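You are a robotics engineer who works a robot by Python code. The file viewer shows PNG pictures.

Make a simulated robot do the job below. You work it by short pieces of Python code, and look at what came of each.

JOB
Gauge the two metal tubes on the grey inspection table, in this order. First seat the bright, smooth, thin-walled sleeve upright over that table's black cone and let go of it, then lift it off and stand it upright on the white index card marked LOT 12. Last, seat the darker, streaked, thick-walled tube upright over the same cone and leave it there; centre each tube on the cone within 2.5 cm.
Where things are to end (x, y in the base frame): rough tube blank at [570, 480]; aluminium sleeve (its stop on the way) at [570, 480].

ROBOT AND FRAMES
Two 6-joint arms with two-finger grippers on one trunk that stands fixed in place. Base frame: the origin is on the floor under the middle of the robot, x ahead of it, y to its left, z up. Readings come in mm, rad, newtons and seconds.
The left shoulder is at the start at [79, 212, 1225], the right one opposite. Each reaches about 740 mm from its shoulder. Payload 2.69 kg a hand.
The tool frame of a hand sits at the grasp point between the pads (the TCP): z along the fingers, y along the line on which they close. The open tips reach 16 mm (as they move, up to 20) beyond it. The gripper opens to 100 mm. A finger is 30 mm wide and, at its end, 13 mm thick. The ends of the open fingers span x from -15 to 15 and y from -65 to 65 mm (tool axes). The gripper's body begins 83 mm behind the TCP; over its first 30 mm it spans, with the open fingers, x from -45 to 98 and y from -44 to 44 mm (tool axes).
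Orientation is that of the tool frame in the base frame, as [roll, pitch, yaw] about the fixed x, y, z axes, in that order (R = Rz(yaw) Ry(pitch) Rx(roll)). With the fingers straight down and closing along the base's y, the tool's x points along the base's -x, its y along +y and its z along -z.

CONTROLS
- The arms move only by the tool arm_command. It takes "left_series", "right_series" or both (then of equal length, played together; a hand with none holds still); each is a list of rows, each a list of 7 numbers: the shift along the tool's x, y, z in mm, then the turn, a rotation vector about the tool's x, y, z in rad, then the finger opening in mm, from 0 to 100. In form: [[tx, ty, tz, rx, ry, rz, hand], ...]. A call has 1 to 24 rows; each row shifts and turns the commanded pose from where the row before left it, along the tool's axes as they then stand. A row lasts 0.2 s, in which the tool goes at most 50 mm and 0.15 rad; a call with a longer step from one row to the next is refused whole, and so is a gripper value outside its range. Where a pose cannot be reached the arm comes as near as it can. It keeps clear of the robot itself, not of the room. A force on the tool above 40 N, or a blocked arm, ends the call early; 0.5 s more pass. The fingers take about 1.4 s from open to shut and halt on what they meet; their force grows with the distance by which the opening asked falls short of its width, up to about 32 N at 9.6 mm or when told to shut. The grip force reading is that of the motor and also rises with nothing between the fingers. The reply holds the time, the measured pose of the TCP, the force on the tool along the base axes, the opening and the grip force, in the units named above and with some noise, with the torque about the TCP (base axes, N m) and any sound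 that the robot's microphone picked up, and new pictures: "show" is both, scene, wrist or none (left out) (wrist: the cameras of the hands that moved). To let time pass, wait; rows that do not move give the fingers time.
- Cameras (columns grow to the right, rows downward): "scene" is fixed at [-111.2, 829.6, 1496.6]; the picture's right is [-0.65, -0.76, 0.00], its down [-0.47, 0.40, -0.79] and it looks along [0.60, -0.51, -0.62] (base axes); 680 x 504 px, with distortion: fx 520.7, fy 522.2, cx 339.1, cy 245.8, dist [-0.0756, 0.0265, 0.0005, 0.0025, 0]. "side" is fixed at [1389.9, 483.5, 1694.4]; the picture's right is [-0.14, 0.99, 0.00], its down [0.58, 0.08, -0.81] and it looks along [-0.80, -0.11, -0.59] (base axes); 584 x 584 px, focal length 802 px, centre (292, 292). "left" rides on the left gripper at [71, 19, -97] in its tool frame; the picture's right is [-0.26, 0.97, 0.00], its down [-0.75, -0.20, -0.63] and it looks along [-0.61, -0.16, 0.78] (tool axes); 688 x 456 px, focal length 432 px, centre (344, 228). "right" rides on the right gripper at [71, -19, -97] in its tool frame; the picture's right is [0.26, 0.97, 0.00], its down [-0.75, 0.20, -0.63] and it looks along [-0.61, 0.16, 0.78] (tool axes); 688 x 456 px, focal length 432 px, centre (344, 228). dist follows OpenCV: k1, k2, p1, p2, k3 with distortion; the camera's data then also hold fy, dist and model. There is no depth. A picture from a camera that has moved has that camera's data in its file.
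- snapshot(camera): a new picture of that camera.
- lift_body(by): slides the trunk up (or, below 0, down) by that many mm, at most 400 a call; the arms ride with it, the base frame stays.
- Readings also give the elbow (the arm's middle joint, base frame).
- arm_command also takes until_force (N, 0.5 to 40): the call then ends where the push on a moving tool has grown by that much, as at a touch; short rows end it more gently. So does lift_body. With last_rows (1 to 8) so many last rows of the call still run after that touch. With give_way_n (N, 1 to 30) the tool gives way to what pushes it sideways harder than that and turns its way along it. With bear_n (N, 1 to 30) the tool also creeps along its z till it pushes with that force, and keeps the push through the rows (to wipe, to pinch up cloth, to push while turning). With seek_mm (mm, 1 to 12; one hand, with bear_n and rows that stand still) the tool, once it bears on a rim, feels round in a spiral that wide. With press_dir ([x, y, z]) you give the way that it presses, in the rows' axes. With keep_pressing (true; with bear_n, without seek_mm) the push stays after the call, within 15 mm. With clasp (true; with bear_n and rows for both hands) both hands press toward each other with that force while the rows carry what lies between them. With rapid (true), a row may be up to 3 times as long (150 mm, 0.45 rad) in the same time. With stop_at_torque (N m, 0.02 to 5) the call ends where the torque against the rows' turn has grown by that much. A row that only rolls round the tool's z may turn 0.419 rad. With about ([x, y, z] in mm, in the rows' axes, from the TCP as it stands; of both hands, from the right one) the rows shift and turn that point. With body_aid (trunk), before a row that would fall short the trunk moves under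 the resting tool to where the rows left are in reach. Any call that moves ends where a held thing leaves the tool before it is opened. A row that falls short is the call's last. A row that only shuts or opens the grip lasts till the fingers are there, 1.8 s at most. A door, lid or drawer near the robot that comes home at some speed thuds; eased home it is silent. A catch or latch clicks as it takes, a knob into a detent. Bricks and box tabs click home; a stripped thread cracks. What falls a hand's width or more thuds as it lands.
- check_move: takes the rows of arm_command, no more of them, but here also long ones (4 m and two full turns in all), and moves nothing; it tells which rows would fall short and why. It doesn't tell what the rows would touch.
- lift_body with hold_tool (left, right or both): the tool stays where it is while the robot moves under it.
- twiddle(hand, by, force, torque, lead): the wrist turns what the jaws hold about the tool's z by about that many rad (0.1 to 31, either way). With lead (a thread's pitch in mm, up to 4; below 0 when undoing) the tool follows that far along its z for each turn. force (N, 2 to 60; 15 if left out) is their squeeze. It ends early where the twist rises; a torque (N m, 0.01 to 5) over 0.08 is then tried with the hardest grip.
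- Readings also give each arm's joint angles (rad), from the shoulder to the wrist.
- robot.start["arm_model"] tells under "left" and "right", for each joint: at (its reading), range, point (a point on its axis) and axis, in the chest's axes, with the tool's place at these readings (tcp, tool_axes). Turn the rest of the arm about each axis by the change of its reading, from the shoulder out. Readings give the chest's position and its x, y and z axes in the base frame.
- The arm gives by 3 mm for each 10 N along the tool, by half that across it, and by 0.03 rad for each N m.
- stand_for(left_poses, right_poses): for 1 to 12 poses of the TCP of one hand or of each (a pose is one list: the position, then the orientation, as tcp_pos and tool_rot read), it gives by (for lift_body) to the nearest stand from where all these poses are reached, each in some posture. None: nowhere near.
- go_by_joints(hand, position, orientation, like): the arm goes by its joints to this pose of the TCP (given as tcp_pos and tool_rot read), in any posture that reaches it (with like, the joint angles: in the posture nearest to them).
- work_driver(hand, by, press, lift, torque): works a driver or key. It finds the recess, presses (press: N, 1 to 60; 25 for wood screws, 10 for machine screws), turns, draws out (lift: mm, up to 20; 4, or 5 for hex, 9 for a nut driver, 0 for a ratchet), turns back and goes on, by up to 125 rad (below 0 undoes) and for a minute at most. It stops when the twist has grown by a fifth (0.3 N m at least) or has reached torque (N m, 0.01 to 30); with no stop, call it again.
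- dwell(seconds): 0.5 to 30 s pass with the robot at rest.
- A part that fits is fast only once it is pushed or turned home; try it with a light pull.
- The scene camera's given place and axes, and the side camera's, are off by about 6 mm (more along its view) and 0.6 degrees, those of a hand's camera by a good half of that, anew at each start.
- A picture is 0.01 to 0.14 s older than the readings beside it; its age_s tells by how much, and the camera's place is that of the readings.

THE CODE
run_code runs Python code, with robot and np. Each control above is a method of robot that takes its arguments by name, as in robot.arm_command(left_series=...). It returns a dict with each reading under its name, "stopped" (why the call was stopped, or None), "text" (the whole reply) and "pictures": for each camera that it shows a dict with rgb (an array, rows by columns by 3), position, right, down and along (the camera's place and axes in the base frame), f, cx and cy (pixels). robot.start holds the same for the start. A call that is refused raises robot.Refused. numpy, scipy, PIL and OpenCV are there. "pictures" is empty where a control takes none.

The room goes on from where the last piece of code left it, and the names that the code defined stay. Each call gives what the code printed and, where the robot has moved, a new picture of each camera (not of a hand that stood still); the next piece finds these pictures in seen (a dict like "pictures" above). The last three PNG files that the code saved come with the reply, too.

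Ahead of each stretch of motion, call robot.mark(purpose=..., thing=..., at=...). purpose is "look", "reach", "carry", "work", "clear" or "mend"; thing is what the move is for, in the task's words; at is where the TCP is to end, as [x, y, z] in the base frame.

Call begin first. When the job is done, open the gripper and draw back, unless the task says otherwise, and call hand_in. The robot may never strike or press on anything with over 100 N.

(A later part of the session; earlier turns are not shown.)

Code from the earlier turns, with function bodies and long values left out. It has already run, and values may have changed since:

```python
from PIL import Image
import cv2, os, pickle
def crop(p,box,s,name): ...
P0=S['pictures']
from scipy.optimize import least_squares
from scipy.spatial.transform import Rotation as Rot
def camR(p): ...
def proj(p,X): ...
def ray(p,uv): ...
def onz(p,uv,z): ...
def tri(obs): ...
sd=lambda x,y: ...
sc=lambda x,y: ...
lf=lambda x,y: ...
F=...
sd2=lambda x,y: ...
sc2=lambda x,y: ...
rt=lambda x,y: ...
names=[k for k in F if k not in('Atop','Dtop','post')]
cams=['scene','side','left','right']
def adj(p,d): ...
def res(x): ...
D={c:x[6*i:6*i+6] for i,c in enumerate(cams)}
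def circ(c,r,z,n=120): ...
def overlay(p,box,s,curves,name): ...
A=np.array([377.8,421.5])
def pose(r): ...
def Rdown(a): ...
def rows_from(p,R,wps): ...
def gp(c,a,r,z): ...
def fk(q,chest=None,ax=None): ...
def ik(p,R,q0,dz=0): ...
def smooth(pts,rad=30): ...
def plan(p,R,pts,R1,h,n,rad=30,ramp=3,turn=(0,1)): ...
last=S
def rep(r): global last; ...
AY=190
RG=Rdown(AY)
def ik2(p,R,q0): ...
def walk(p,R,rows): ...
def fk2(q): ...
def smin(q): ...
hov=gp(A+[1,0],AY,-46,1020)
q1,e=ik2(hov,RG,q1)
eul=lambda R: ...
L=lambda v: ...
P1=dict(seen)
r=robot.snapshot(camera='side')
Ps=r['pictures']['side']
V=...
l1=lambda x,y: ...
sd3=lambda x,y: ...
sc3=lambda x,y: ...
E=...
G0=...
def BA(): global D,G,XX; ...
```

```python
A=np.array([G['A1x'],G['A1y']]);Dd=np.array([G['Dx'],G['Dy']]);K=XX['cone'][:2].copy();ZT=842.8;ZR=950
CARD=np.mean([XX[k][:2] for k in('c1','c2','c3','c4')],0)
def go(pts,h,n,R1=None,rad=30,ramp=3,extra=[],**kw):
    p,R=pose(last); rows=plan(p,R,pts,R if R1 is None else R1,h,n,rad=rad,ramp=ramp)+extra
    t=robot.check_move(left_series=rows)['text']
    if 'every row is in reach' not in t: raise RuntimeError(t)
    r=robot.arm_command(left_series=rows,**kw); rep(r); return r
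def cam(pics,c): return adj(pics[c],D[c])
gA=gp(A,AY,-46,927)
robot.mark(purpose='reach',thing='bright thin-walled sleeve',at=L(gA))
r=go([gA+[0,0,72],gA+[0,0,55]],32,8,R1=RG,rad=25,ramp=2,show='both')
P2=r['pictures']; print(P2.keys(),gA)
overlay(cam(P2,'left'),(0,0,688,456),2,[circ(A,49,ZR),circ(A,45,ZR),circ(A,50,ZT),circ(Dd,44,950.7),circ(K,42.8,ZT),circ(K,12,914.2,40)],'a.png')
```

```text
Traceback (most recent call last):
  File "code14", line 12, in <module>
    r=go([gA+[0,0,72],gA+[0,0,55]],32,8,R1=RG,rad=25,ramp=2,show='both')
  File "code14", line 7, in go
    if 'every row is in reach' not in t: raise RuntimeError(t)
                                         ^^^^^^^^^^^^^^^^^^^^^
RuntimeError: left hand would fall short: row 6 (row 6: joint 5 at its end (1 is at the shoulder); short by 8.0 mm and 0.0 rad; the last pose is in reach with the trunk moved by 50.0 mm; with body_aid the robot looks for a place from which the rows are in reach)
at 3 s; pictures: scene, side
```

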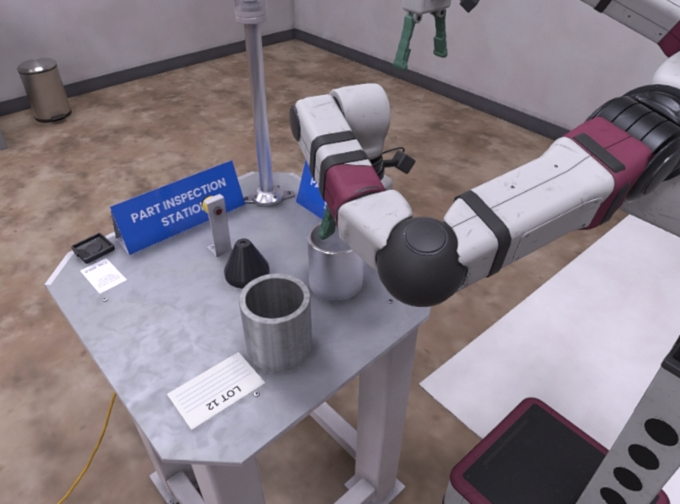

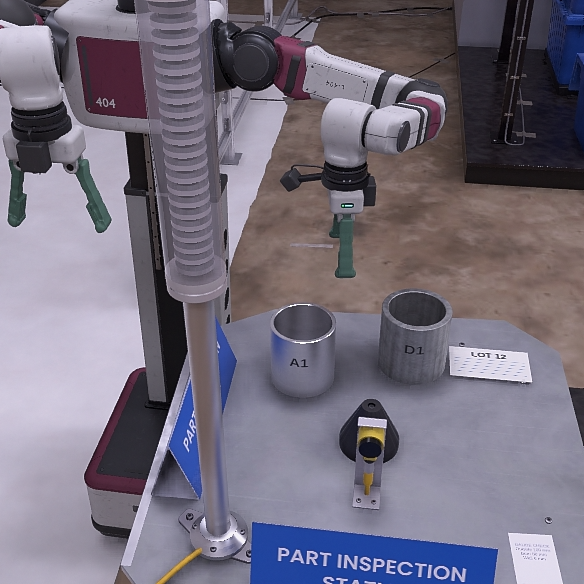

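```python
qn=np.array(last['left_joint angles'])
for dz in (0,50,80):
  for a in (150,170,190):
    q=qn.copy(); print('dz',dz,'a',a)
    for nm,c,z in [('A',A,985),('A',A,927),('A',A,1020),('AK',(A+K)/2,1020),('K',K,1020),('K',K,927),('C',CARD,927),('D',Dd,927),('D',Dd,1020)]:
        q,e=ik2(gp(c,a,-46,z-dz),Rdown(a),q); print('  ',nm,z,q.round(2),round(e,1))
```

```text
dz 0 a 150
   A 985 [ 0.44  1.01  0.    1.68 -2.08  2.05 -1.87] 0.0
   A 927 [ 0.34  0.92  0.    1.64 -2.21  1.94 -1.94] 0.0
   A 1020 [ 0.51  1.05 -0.    1.68 -2.02  2.11 -1.83] 0.0
   AK 1020 [ 0.69  1.01  0.    1.25 -2.25  2.05 -2.19] 0.0
   K 1020 [ 1.05  0.94  0.    0.56 -2.59  1.82 -2.59] 0.0
   K 927 [ 0.97  0.86 -0.    0.36 -2.59  1.55 -2.64] 0.0
   C 927 [ 0.48  1.28  0.    0.34 -2.09  1.49 -3.09] 0.0
   D 927 [ 0.06  1.33  0.    1.24 -1.84  1.54 -2.4 ] 0.0
   D 1020 [ 0.08  1.55  0.    1.29 -1.63  1.63 -2.35] 0.0
dz 0 a 170
   A 985 [ 0.44  0.98 -0.    1.73 -2.09  2.08 -1.46] 0.0
   A 927 [ 0.33  0.89  0.    1.69 -2.22  1.97 -1.55] 0.0
   A 1020 [ 0.51  1.02 -0.    1.74 -2.01  2.14 -1.42] 0.0
   AK 1020 [ 0.67  1.   -0.    1.32 -2.23  2.08 -1.78] 0.0
   K 1020 [ 0.97  0.94  0.    0.71 -2.53  1.89 -2.16] 0.0
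   K 927 [ 0.87  0.85  0.    0.58 -2.55  1.65 -2.19] 0.0
   C 927 [ 0.31  1.31  0.    0.57 -1.96  1.51 -2.6 ] 0.0
   D 927 [ 0.01  1.34  0.    1.33 -1.82  1.52 -1.98] 0.0
   D 1020 [ 0.01  1.6   0.    1.38 -1.57  1.58 -1.94] 0.0
dz 0 a 190
   A 985 [ 0.46  0.93  0.    1.77 -2.12  2.12 -1.07] 0.0
   A 927 [ 0.35  0.84 -0.    1.73 -2.26  2.01 -1.17] 0.0
   A 1020 [ 0.54  0.97  0.    1.77 -2.04  2.19 -1.03] 0.0
   AK 1020 [ 0.68  0.96 -0.    1.37 -2.24  2.1  -1.38] 0.0
   K 1020 [ 0.95  0.92  0.    0.79 -2.51  1.93 -1.75] 0.0
   K 927 [ 0.83  0.83 -0.    0.68 -2.54  1.69 -1.78] 0.0
   C 927 [ 0.21  1.32 -0.    0.72 -1.9   1.52 -2.15] 0.0
   D 927 [ 0.    1.34 -0.    1.4  -1.82  1.53 -1.56] 0.0
   D 1020 [ 0.    1.6   0.    1.45 -1.56  1.57 -1.52] 0.0
dz 50 a 150
   A 985 [ 0.35  0.93 -0.    1.64 -2.19  1.95 -1.93] 0.0
   A 927 [ 0.28  0.83 -0.    1.57 -2.32  1.83 -2.02] 0.0
   A 1020 [ 0.41  0.98 -0.    1.67 -2.12  2.02 -1.88] 0.0
   AK 1020 [ 0.61  0.95  0.    1.23 -2.29  1.94 -2.21] 0.0
   K 1020 [ 0.98  0.9  -0.    0.5  -2.58  1.7  -2.6 ] 0.0
   K 927 [ 1.02  0.81  0.    0.08 -2.62  1.32 -2.72] 3.8
   C 927 [ 0.63  1.19 -0.    0.01 -2.2   1.3  -3.26] 1.8
   D 927 [ 1.37  1.16 -0.   -1.12 -2.56  0.63 -3.49] 0.0
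   D 1020 [ 1.76  1.39  0.   -1.13 -3.18  0.78 -3.12] 0.0
dz 50 a 170
   A 985 [ 0.35  0.9   0.    1.7  -2.2   1.98 -1.53] 0.0
   A 927 [ 0.27  0.8  -0.    1.63 -2.34  1.86 -1.63] 0.0
   A 1020 [ 0.41  0.95  0.    1.73 -2.12  2.05 -1.48] 0.0
   AK 1020 [ 0.58  0.94 -0.    1.3  -2.28  1.97 -1.8 ] 0.0
   K 1020 [ 0.9   0.89  0.    0.67 -2.53  1.77 -2.17] 0.0
   K 927 [ 0.89  0.79  0.    0.36 -2.58  1.45 -2.27] 0.0
   C 927 [ 0.36  1.21  0.    0.41 -2.04  1.4  -2.69] 0.0
   D 927 [ 0.02  1.21  0.    1.25 -1.94  1.48 -2.04] 0.0
   D 1020 [ 0.01  1.46 -0.    1.36 -1.7   1.55 -1.95] 0.0
dz 50 a 190
   A 985 [ 0.36  0.85  0.    1.74 -2.24  2.02 -1.15] 0.0
   A 927 [ 0.27  0.76  0.    1.66 -2.38  1.9  -1.25] 0.0
   A 1020 [ 0.43  0.91  0.    1.76 -2.15  2.09 -1.1 ] 0.0
   AK 1020 [ 0.59  0.91  0.    1.35 -2.29  1.99 -1.41] 0.0
   K 1020 [ 0.87  0.87 -0.    0.76 -2.52  1.81 -1.76] 0.0
   K 927 [ 0.83  0.78 -0.    0.51 -2.57  1.52 -1.84] 0.0
   C 927 [ 0.25  1.22  0.    0.6  -1.98  1.42 -2.22] 0.0
   D 927 [ 0.01  1.2   0.    1.32 -1.95  1.49 -1.62] 0.0
   D 1020 [ 0.    1.46 -0.    1.43 -1.7   1.55 -1.53] 0.0
dz 80 a 150
   A 985 [ 0.31  0.88  0.    1.61 -2.26  1.89 -1.98] 0.0
   A 927 [ 0.25  0.78  0.    1.51 -2.39  1.77 -2.07] 0.0
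   A 1020 [ 0.36  0.94  0.    1.65 -2.18  1.96 -1.92] 0.0
   AK 1020 [ 0.56  0.92  0.    1.2  -2.33  1.87 -2.23] 0.0
   K 1020 [ 0.97  0.87  0.    0.41 -2.59  1.6  -2.62] 0.0
   K 927 [ 0.97  0.78 -0.    0.08 -2.59  1.25 -2.72] 9.0
   C 927 [ 0.58  1.15  0.    0.   -2.17  1.23 -3.27] 7.0
   D 927 [ 1.26  1.08 -0.   -1.07 -2.39  0.63 -3.57] 0.0
   D 1020 [ 1.63  1.32 -0.   -1.14 -2.99  0.71 -3.24] 0.0
dz 80 a 170
   A 985 [ 0.3   0.85 -0.    1.67 -2.28  1.92 -1.58] 0.0
   A 927 [ 0.24  0.75 -0.    1.57 -2.41  1.8  -1.68] 0.0
   A 1020 [ 0.35  0.91  0.    1.71 -2.19  1.99 -1.53] 0.0
   AK 1020 [ 0.54  0.9  -0.    1.28 -2.32  1.9  -1.83] 0.0
   K 1020 [ 0.87  0.86 -0.    0.61 -2.54  1.69 -2.18] 0.0
   K 927 [ 0.97  0.76  0.    0.08 -2.6   1.26 -2.36] 2.4
   C 927 [ 0.71  1.14  0.   -0.2  -2.23  1.16 -3.01] 0.0
   D 927 [ 1.3   1.08 -0.   -1.17 -2.35  0.55 -3.28] 0.0
   D 1020 [ 1.67  1.33  0.   -1.21 -3.04  0.65 -2.85] 0.0
dz 80 a 190
   A 985 [ 0.31  0.8  -0.    1.71 -2.31  1.96 -1.2 ] 0.0
   A 927 [ 0.24  0.71  0.    1.61 -2.44  1.83 -1.31] 0.0
   A 1020 [ 0.37  0.86  0.    1.74 -2.22  2.03 -1.14] 0.0
   AK 1020 [ 0.54  0.87 -0.    1.33 -2.33  1.93 -1.44] 0.0
   K 1020 [ 0.84  0.85  0.    0.71 -2.53  1.73 -1.77] 0.0
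   K 927 [ 0.88  0.74  0.    0.3  -2.59  1.37 -1.91] 0.0
   C 927 [ 0.3   1.16  0.    0.48 -2.03  1.35 -2.29] 0.0
   D 927 [ 0.02  1.12  0.    1.26 -2.03  1.45 -1.67] 0.0
   D 1020 [ 0.    1.37  0.    1.41 -1.79  1.54 -1.55] 0.0
at 3 s; pictures: none, as the robot has not moved
```

```python
A1Y=172
gA=gp(A,A1Y,-46,927)
robot.mark(purpose='reach',thing='bright thin-walled sleeve',at=L(gA))
rep(robot.lift_body(by=70,hold_tool='left'))
r=go([gA+[0,0,72],gA+[0,0,55]],32,8,R1=Rdown(A1Y),rad=25,ramp=2,show='both')
P2=r['pictures']; print(P2.keys(),gA)
overlay(cam(P2,'left'),(0,0,688,456),2,[circ(A,49,ZR),circ(A,45,ZR),circ(A,50,ZT),circ(Dd,44,950.7),circ(K,42.8,ZT),circ(K,12,914.2,40)],'a.png')
```

```text
stopped None t 4.2
  left_tcp_pos [333.1, 414.1, 1019.3]
  left_tool_rot [3.141, -0.004, -1.394]
  left_ft_force [-0.2, 0.4, 0.9]
  left_ft_torque [0.01, 0.0, -0.05]
  left_gripper_width 99.9
  left_finger_force 0.1
  left_joint angles [0.105, 1.222, 0.0, 1.827, -1.902, 1.759, -1.122]
  chest position [-0.2, 28.0, 1295.1]
stopped None t 6.3
  left_tcp_pos [393.8, 371.1, 983.9]
  left_tool_rot [3.141, 0.0, -1.712]
  left_ft_force [-0.5, 0.4, 0.3]
  left_ft_torque [0.02, 0.04, -0.01]
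  left_gripper_width 31.7
  left_finger_force 0.0
  left_joint angles [0.318, 0.857, 0.0, 1.686, -2.264, 1.951, -1.529]
  chest position [-0.4, 28.3, 1295.0]
 * left joints allow a turn about the tool's z of: [1.396, -4.538]
dict_keys(['scene', 'left']) [392.66279354 371.90062939 927.        ]
at 6 s; pictures: scene, right, left, side, a.png
```

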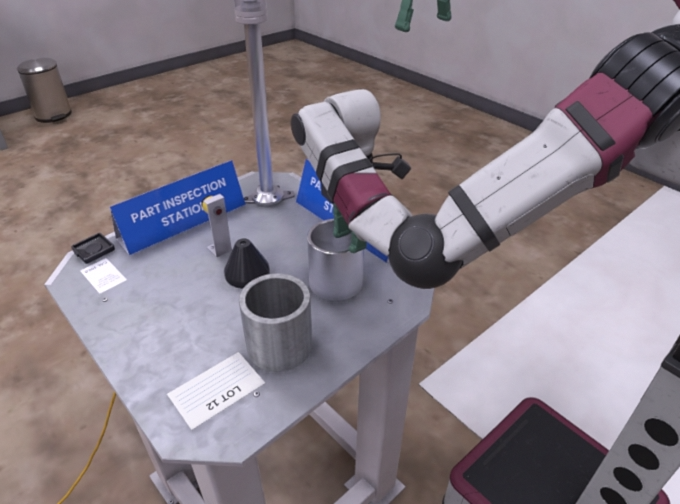

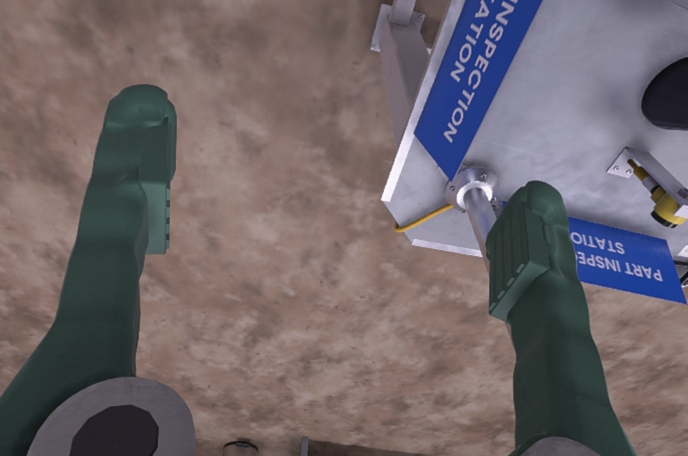

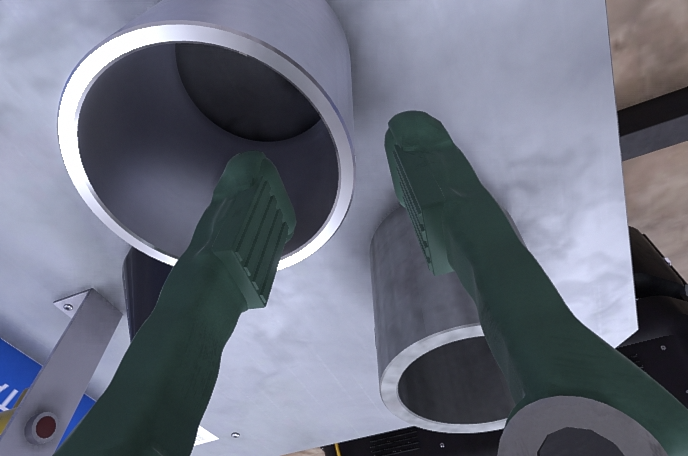

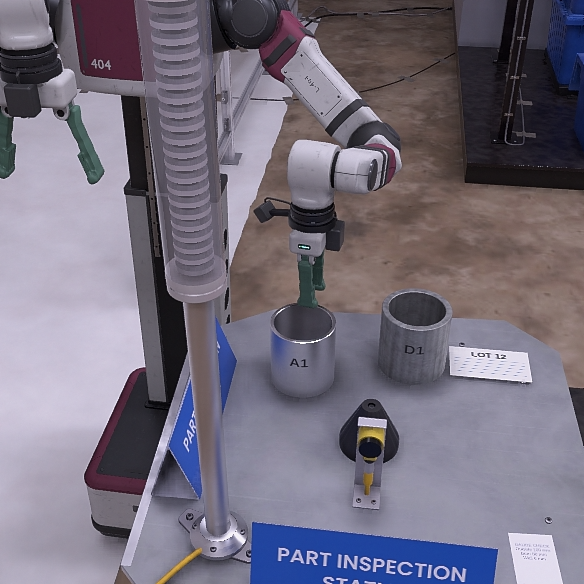

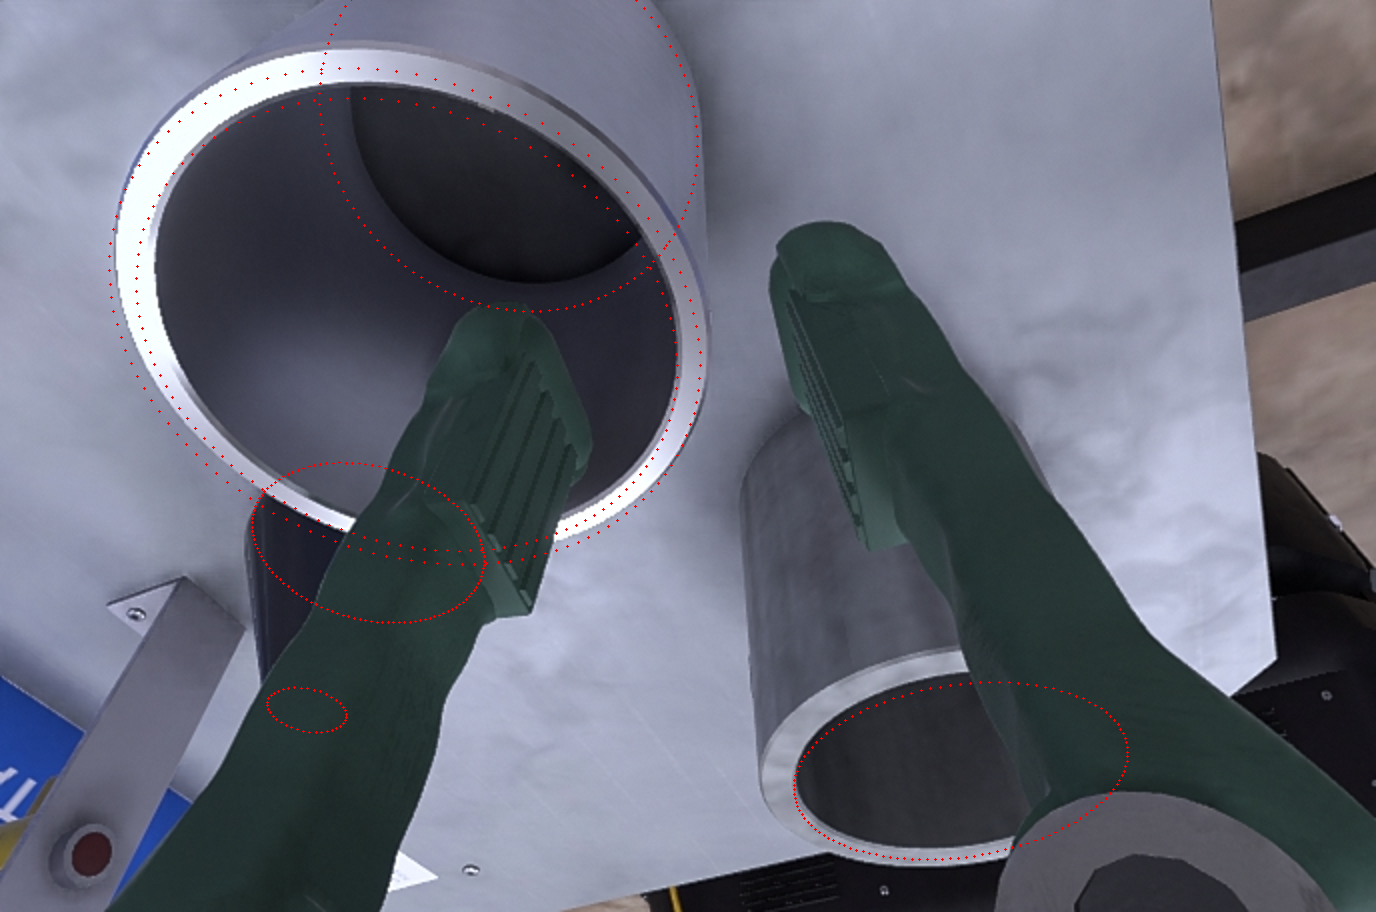

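```python
P2s=dict(seen); print(P2['left']['position'],P2s['left']['position'],P2['left']['along'],P2s['left']['along'])
print(cv2.phaseCorrelate(P2['left']['rgb'][:150,:350,0].astype(np.float32),P2s['left']['rgb'][:150,:350,0].astype(np.float32)))
r=robot.snapshot(camera='left'); print(r['text']); print(r['pictures']['left']['position'])
crop(P2s['left'],(0,0,688,456),2,'a.png')
```

```text
[ 362.7  304.  1079.2] [ 362.7  304.  1079.2] [ 0.2452  0.5812 -0.7759] [ 0.2452  0.5812 -0.7759]
((-0.0025310953915607115, -0.0016237374113643455), 0.9970864776328758)
taken
[ 362.7  304.  1079.2]
at 6 s; pictures: a.png
```

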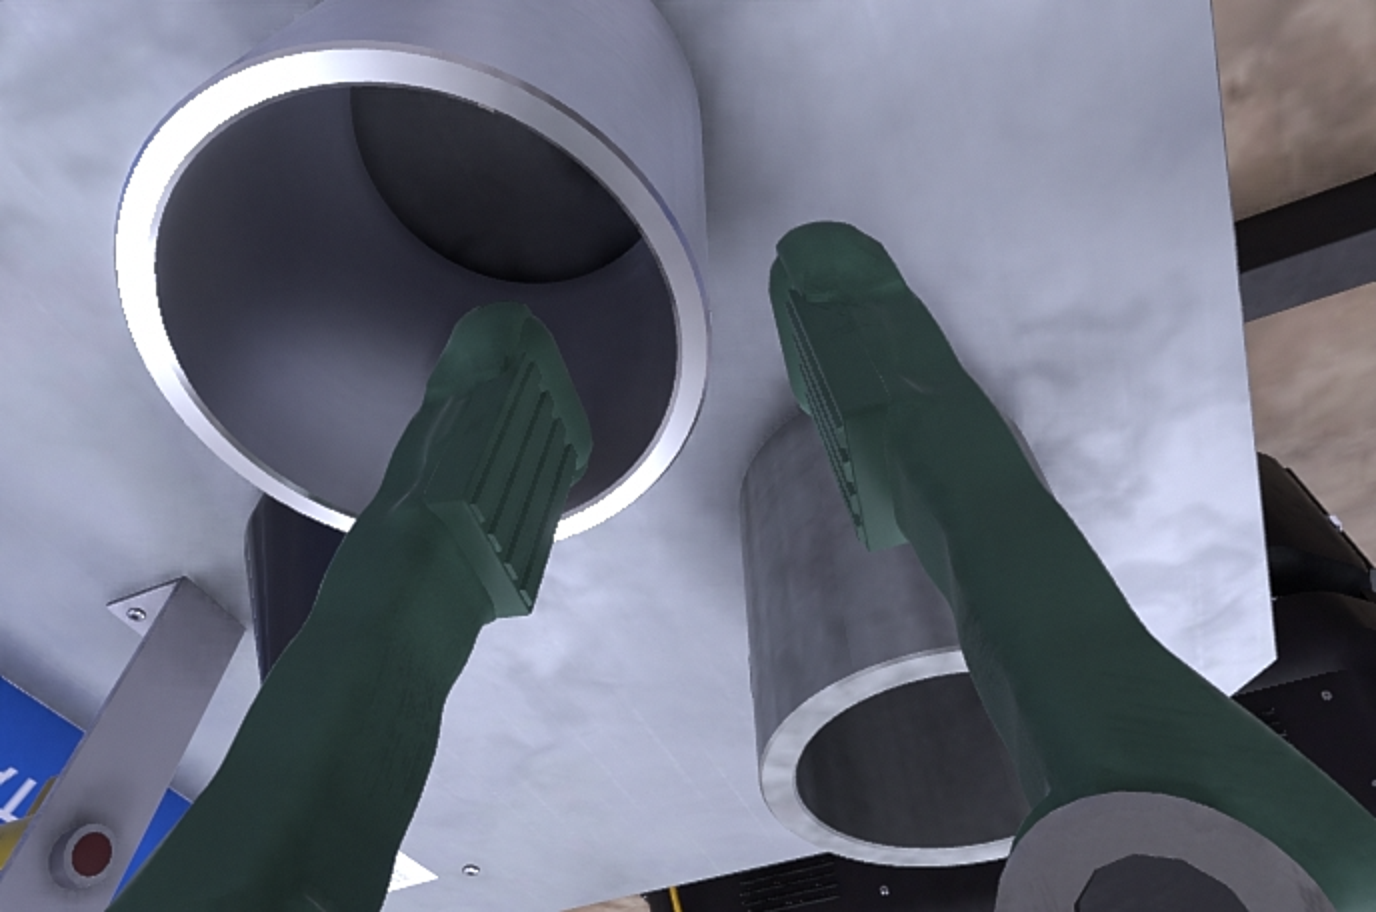

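```python
V['left2']=(P2s['left'],'left'); l2=lambda x,y:(x/2,y/2)
F['s3']['left2']=l2(471,870);F['g2']['left2']=l2(439,878);F['b1']['left2']=l2(136,614)
E+=[('left2','A1','rAm','zA',[l2(*p) for p in [(360,66),(500,90),(600,160),(670,260),(692,345),(668,445),(600,508),(310,508),(225,450),(160,355),(136,265),(165,160),(250,88)]]),
('left2','A1','rAi','zT',[l2(*p) for p in [(352,100),(378,190),(450,260),(540,283),(630,248)]]),
('left2','A1','rAo','zT',[l2(*p) for p in [(660,12),(692,80)]]),
('left2','D','rDi','zD',[l2(*p) for p in [(950,672),(850,705),(794,778),(850,836),(940,849),(1005,840)]])]
def BA():
    global G,D,XX,CV
    gk=list(G0); N=len(names); lv=[v for v in V if v.startswith('left')]; o=24+3*N+len(gk)
    def res(x,show=False):
        global CV
        r=[]
        for i,c in enumerate(cams):
            d=x[6*i:6*i+6]; s=1 if i<2 else .55
            r+=list(d[:3]/(np.array([3,3,5])*s))+list(d[3:]/(0.006*s))
        C={v:adj(p,x[6*cams.index(c):6*cams.index(c)+6]) for v,(p,c) in V.items()}
        for i,v in enumerate(lv):
            d=x[o+6*i:o+6*i+6]; C[v]=adj(C[v],d); r+=list(d[:3]/.5)+list(d[3:]/.002)
        CV=C
        X=x[24:24+3*N].reshape(-1,3); g=dict(zip(gk,x[24+3*N:o])); g['Kx'],g['Ky']=X[names.index('cone')][:2]
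        m=[]
        for k,Xk in zip(names,X):
            for c,uv in F[k].items(): m+=list((proj(C[c],Xk)[0]-uv)/0.5)
            if k in ('c1','c4','g1','g2','g3'): m.append((Xk[2]-g['zT']-.5)/0.6)
        for v,c,rn,zn,pts in E:
            e=[(np.linalg.norm(onz(C[v],uv,g[zn])[:2]-[g[c+'x'],g[c+'y']])-g[rn]) for uv in pts]
            if show and v.startswith('left'): print(v,c,rn,np.round(e,1))
            m+=[a/(0.5 if v.startswith('left') else 1) for a in e]
        m=np.array(m); m=np.sign(m)*np.sqrt(2*(np.sqrt(1+m*m)-1))
        return np.r_[r,m]
    X0=np.array([tri([(V[c][0],uv) for c,uv in F[k].items()])[0] for k in names])
    s=least_squares(res,np.r_[np.zeros(24),X0.ravel(),list(G0.values()),np.zeros(6*len(lv))],x_scale='jac',max_nfev=40); x=s.x
    res(x,True); G=dict(zip(gk,x[24+3*N:o])); D={c:x[6*i:6*i+6] for i,c in enumerate(cams)}; XX=dict(zip(names,x[24:24+3*N].reshape(-1,3)))
    print(s.cost,{k:round(float(v),1) for k,v in G.items()}); print(x[:24].reshape(4,6).round(4)); print(x[o:].reshape(-1,6).round(4))
    for k in ['cone','c1','c2','c3','c4','s1','s2','s3']: print(k,XX[k].round(1))
G0.update({k:float(v) for k,v in G.items()})
BA()
```

```text
left1 D rDi [-0.1 -0.7  0.6 -2.6 -0.2  0.4 -0.2 -0.7]
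left1 D rDo [ 0.   0.3  0.1  1.5  0.6 -0.4]
left1 A1 rAm [-0.4 -0.2 -0.3 -0.1  0.1  0.4  0.7]
left1 A1 rAo [ 0.1 -0.1]
left1 A1 rAi [-0.   0.6  0. ]
left1 K rK [0.1 0.1 0.1]
left A0 rAm [-0.   0.1 -0.6  0.4  0.3  0.2 -0.1]
left A0 rAo [-0.1  0.8 -0.4]
left D rDi [ 0.2  0.1 -0.4 -0.6  1.5  1.4]
left D rDo [-0.   0.  -0.4]
left2 A1 rAm [ 0.2  1.   0.3 -0.3 -0.1  0.2 -0.4  0.5  0.4 -0.8 -0.4 -0.2  0.1]
left2 A1 rAi [-0.1 -0.2 -0.2  0.1  0.1]
left2 A1 rAo [ 0.3 -0.2]
left2 D rDi [ 0.2  0.3  0.3 -0.4 -0.1  0. ]
59.15634102528811 {'Dx': 380.9, 'Dy': 535.2, 'A0x': 381.0, 'A0y': 420.5, 'A1x': 438.6, 'A1y': 365.4, 'rDi': 44.4, 'rDo': 53.9, 'rAm': 47.0, 'rAo': 50.1, 'rAi': 43.4, 'rK': 42.8, 'zD': 949.8, 'zA': 949.2, 'zT': 841.8}
[[-0.0803  1.0981 -2.5882  0.0023  0.0013  0.0024]
 [-0.2181 -1.8671  1.7869 -0.0015  0.0017 -0.0024]
 [ 0.4959  1.6228  4.7639  0.0003 -0.0004 -0.0025]
 [-1.2234  0.9363  1.8921  0.0016  0.0033 -0.0002]]
[[-0.1042 -0.2597  0.1507 -0.0003 -0.0013  0.0003]
 [ 0.6069 -0.7951  0.3219 -0.001   0.0007 -0.0009]
 [-0.4568  1.2036 -0.315   0.0014  0.0005 -0.0004]]
cone [566.7 477.2 913.4]
c1 [333.  596.4 842.4]
c2 [408.7 596.8 845.5]
c3 [408.9 723.8 845.2]
c4 [333.6 723.7 842.7]
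s1 [325.2 617.6 842. ]
s2 [335.4 323.9 840.3]
s3 [674.3 718.2 842.6]
at 6 s; pictures: none, as the robot has not moved
```

```python
A=np.array([438.5,364.9]);Dd=np.array([G['Dx'],G['Dy']]);K=XX['cone'][:2].copy();ZT=G['zT'];ZR=G['zA']
CARD=np.mean([XX[k][:2] for k in('c1','c2','c3','c4')],0)
gA=gp(A,A1Y,-46,927)
r=go([gA+[0,0,35],gA],22,6,R1=Rdown(A1Y),rad=10,ramp=2)
assert r['stopped'] is None and abs(r['left_ft_force'][2])<4
rep(robot.arm_command(left_series=[[0,0,0,0,0,0,0]]))
pgA,RgA=pose(last); print(gA)
```

```text
stopped None t 7.8
  left_tcp_pos [392.9, 371.7, 925.9]
  left_tool_rot [-3.14, 0.002, -1.709]
  left_ft_force [0.4, 0.7, -0.5]
  left_ft_torque [-0.06, 0.03, 0.03]
  left_gripper_width 21.5
  left_finger_force 0.1
  left_joint angles [0.248, 0.761, 0.0, 1.595, -2.393, 1.826, -1.623]
  chest position [-0.2, 28.1, 1295.0]
 * left joints allow a turn about the tool's z of: [1.222, -4.538]
stopped None t 9.0
  left_tcp_pos [392.2, 372.8, 926.2]
  left_tool_rot [-3.137, 0.002, -1.708]
  left_ft_force [0.0, -0.9, -0.2]
  left_ft_torque [-0.11, -0.03, -0.08]
  left_gripper_width 6.4
  left_finger_force 31.6
  left_joint angles [0.244, 0.763, 0.0, 1.597, -2.391, 1.82, -1.621]
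  chest position [-0.2, 28.0, 1295.0]
 * left joints allow a turn about the tool's z of: [1.222, -4.538]
[392.94766884 371.30196264 927.        ]
at 9 s; pictures: scene, left, side
```

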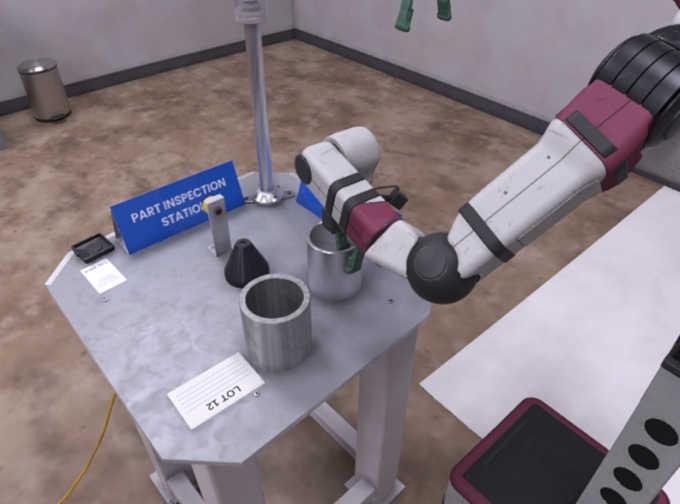

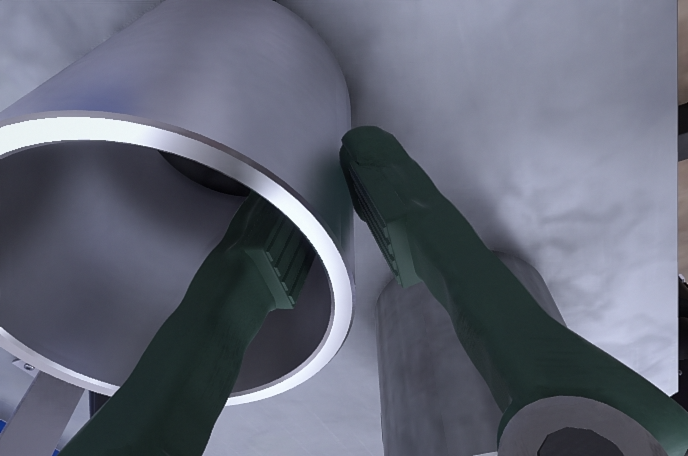

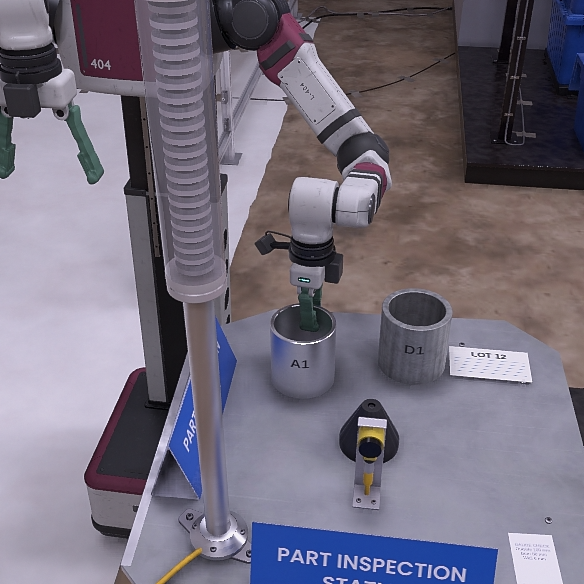

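```python
P3=dict(seen)
def tcam(pics,rd):
    p,R=pose(rd); c=cam(pics,'left'); q=dict(c)
    q['position']=R.T@(c['position']-p)
    for k in('right','down','along'): q[k]=R.T@c[k]
    return q
TC=tcam(P3,last); print(TC['position'],TC['along'])
def onx(c,uv,x):
    d=ray(c,uv); return c['position']+d*(x-c['position'][0])/d[0]
def sym(c,uvl,uvr):
    s=least_squares(lambda X:np.r_[proj(c,X*[1,-1,1])[0]-uvl,proj(c,X)[0]-uvr],np.array([0,10,0.])); return s.x.round(1),s.fun.round(1)
print('pad top far',sym(TC,(293,307),(403,287)),'near',sym(TC,(266,249),(388,222)))
print('at 32',sym(TC,l2(531,612),l2(869,550)),sym(TC,l2(469,502),l2(846,418)))
print('at 100',sym(TC,l1(569,962),lf(379,780)),sym(TC,l1(445,803),lf(379,552)))
im=cv2.resize(P3['left']['rgb'][100:340,200:480],None,fx=4,fy=4,interpolation=cv2.INTER_CUBIC); Image.fromarray((255*(im/255)**.6).astype(np.uint8)).save('a.png')
overlay(cam(P3,'left'),(0,0,688,456),2,[circ(A,49,ZR),circ(A,45,ZR),circ(A,50,ZT)],'b.png')
```

```text
[ 67.00114929  18.44571428 -95.25040801] [-0.60849947 -0.16162364  0.77692097]
pad top far (array([ -4.8,  12.9, -28.8]), array([ 0.,  0., -0., -0.])) near (array([ 12.5,  13.2, -26.9]), array([-0.2, -0.8,  0.2,  0.7]))
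at 32 (array([ -5.2,  20.3, -26.6]), array([ 0. ,  0.1, -0. , -0.1])) (array([ 12.8,  20.5, -25.6]), array([-0.2, -1.2,  0.2,  1.1]))
at 100 (array([ -5. ,  40. , -27.1]), array([ 0.1,  0.8, -0.1, -0.7])) (array([ 14.1,  40.4, -26.5]), array([-0.4, -2. ,  0.4,  1.7]))
at 9 s; pictures: a.png, b.png
```

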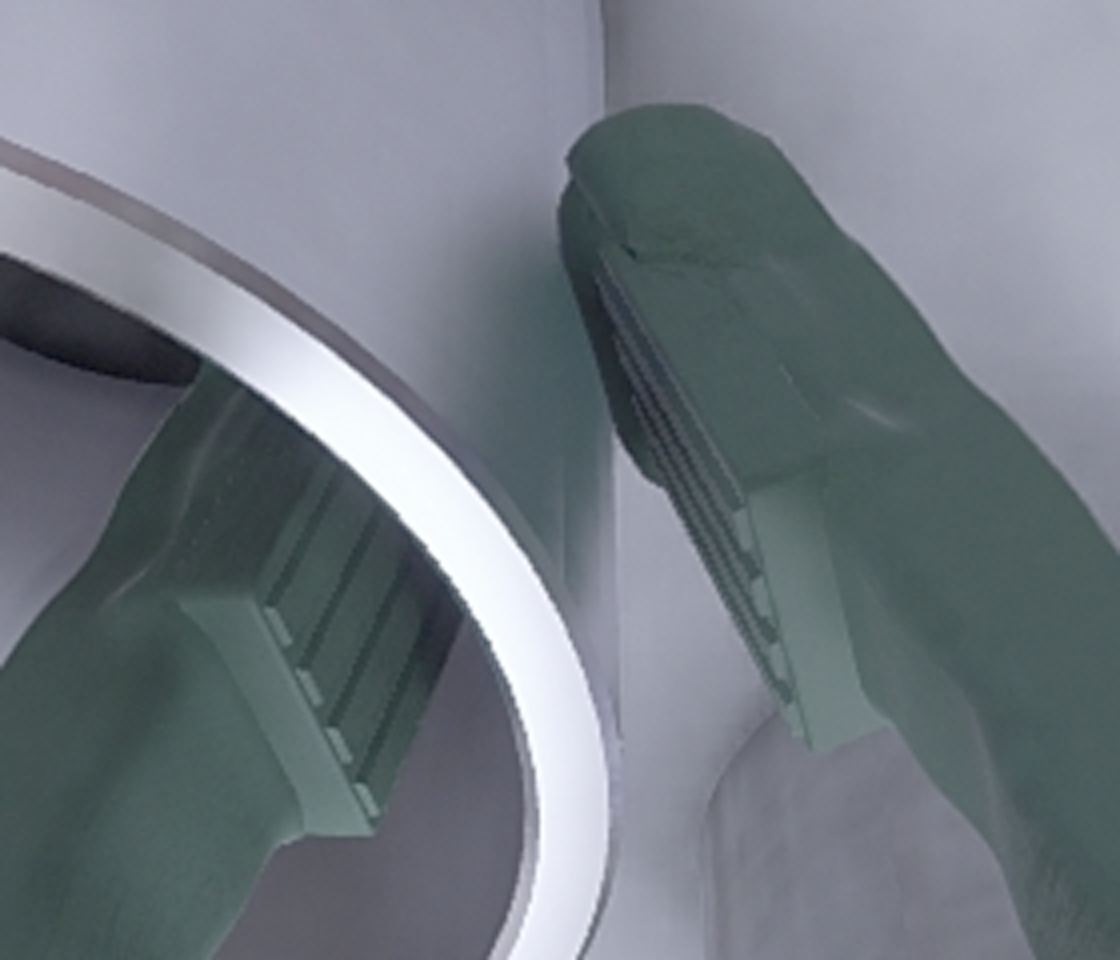

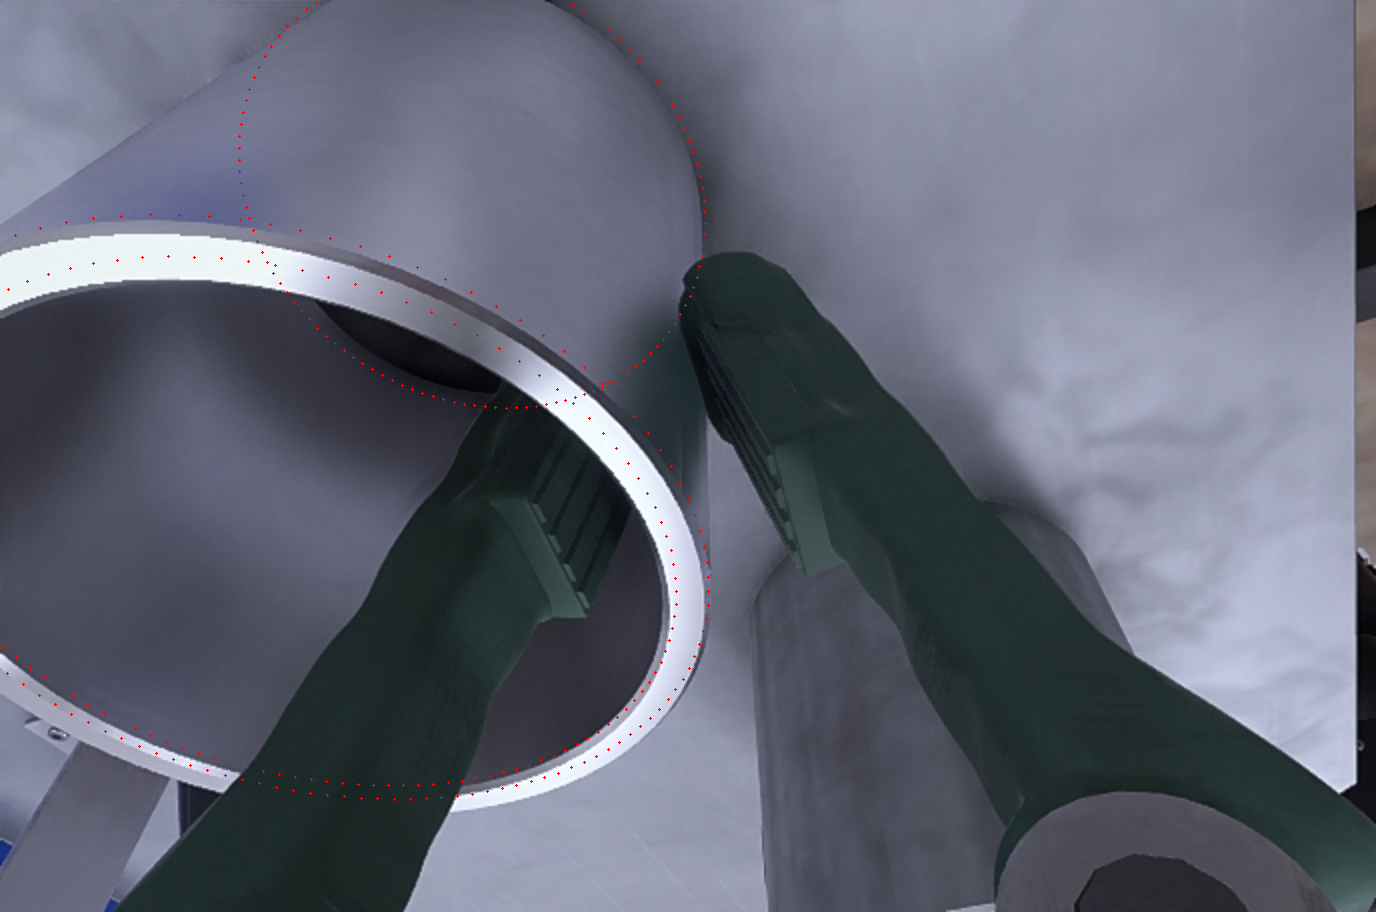

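```python
KY=195
robot.mark(purpose='carry',thing='bright thin-walled sleeve, to the black cone',at=L(gp(K,KY,-46,926)))
r=go([pgA+[0,0,45]],0,6,ramp=2)
```

```text
stopped None t 11.3
  left_tcp_pos [392.1, 371.5, 971.0]
  left_tool_rot [3.137, 0.001, -1.704]
  left_ft_force [-0.1, 0.1, -4.8]
  left_ft_torque [0.03, 0.18, -0.01]
  left_gripper_width 7.2
  left_finger_force 31.6
  left_joint angles [0.297, 0.836, 0.0, 1.679, -2.29, 1.93, -1.538]
  chest position [0.9, 28.7, 1294.8]
 * left joints allow a turn about the tool's z of: [1.396, -4.538]
at 11 s; pictures: scene, left, side
```

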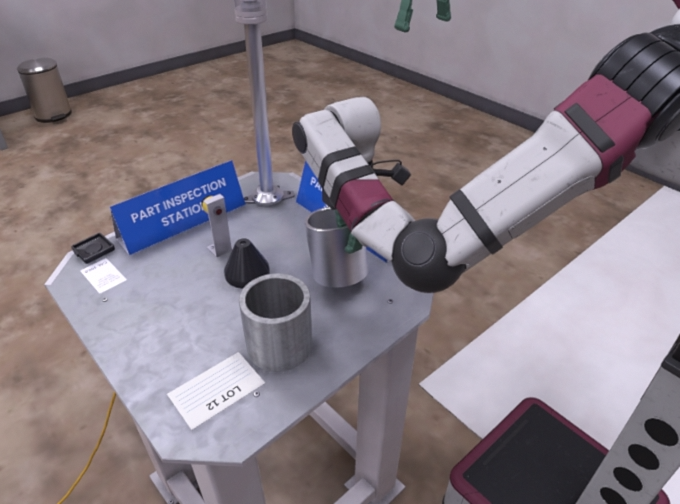

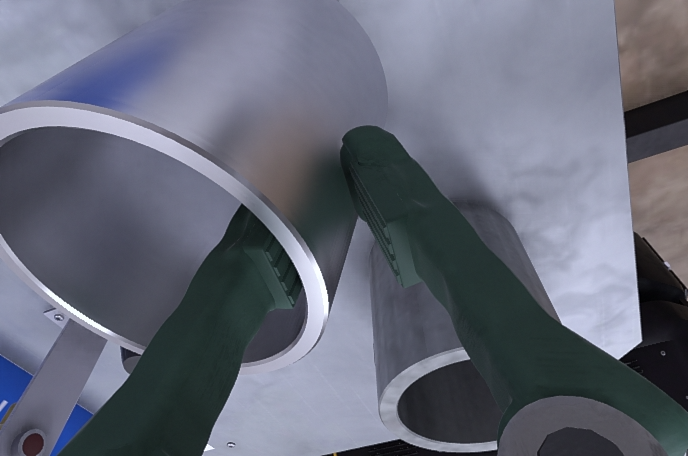

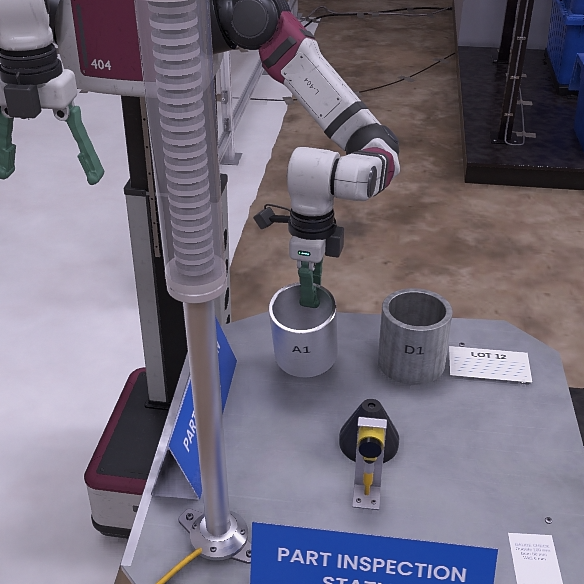

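```python
P4=dict(seen); rd4=last
def gam(p,name,s=2,g=.75):
    im=cv2.resize(p['rgb'],None,fx=s,fy=s,interpolation=cv2.INTER_CUBIC); Image.fromarray((255*(im/255)**g).astype(np.uint8)).save(name)
gam(P4['left'],'a.png')
crop(P4['side'],(240,250,380,400),6,'b.png')
crop(P4['scene'],(280,190,400,310),7,'c.png')
```

```text
at 11 s; pictures: a.png, b.png, c.png
```

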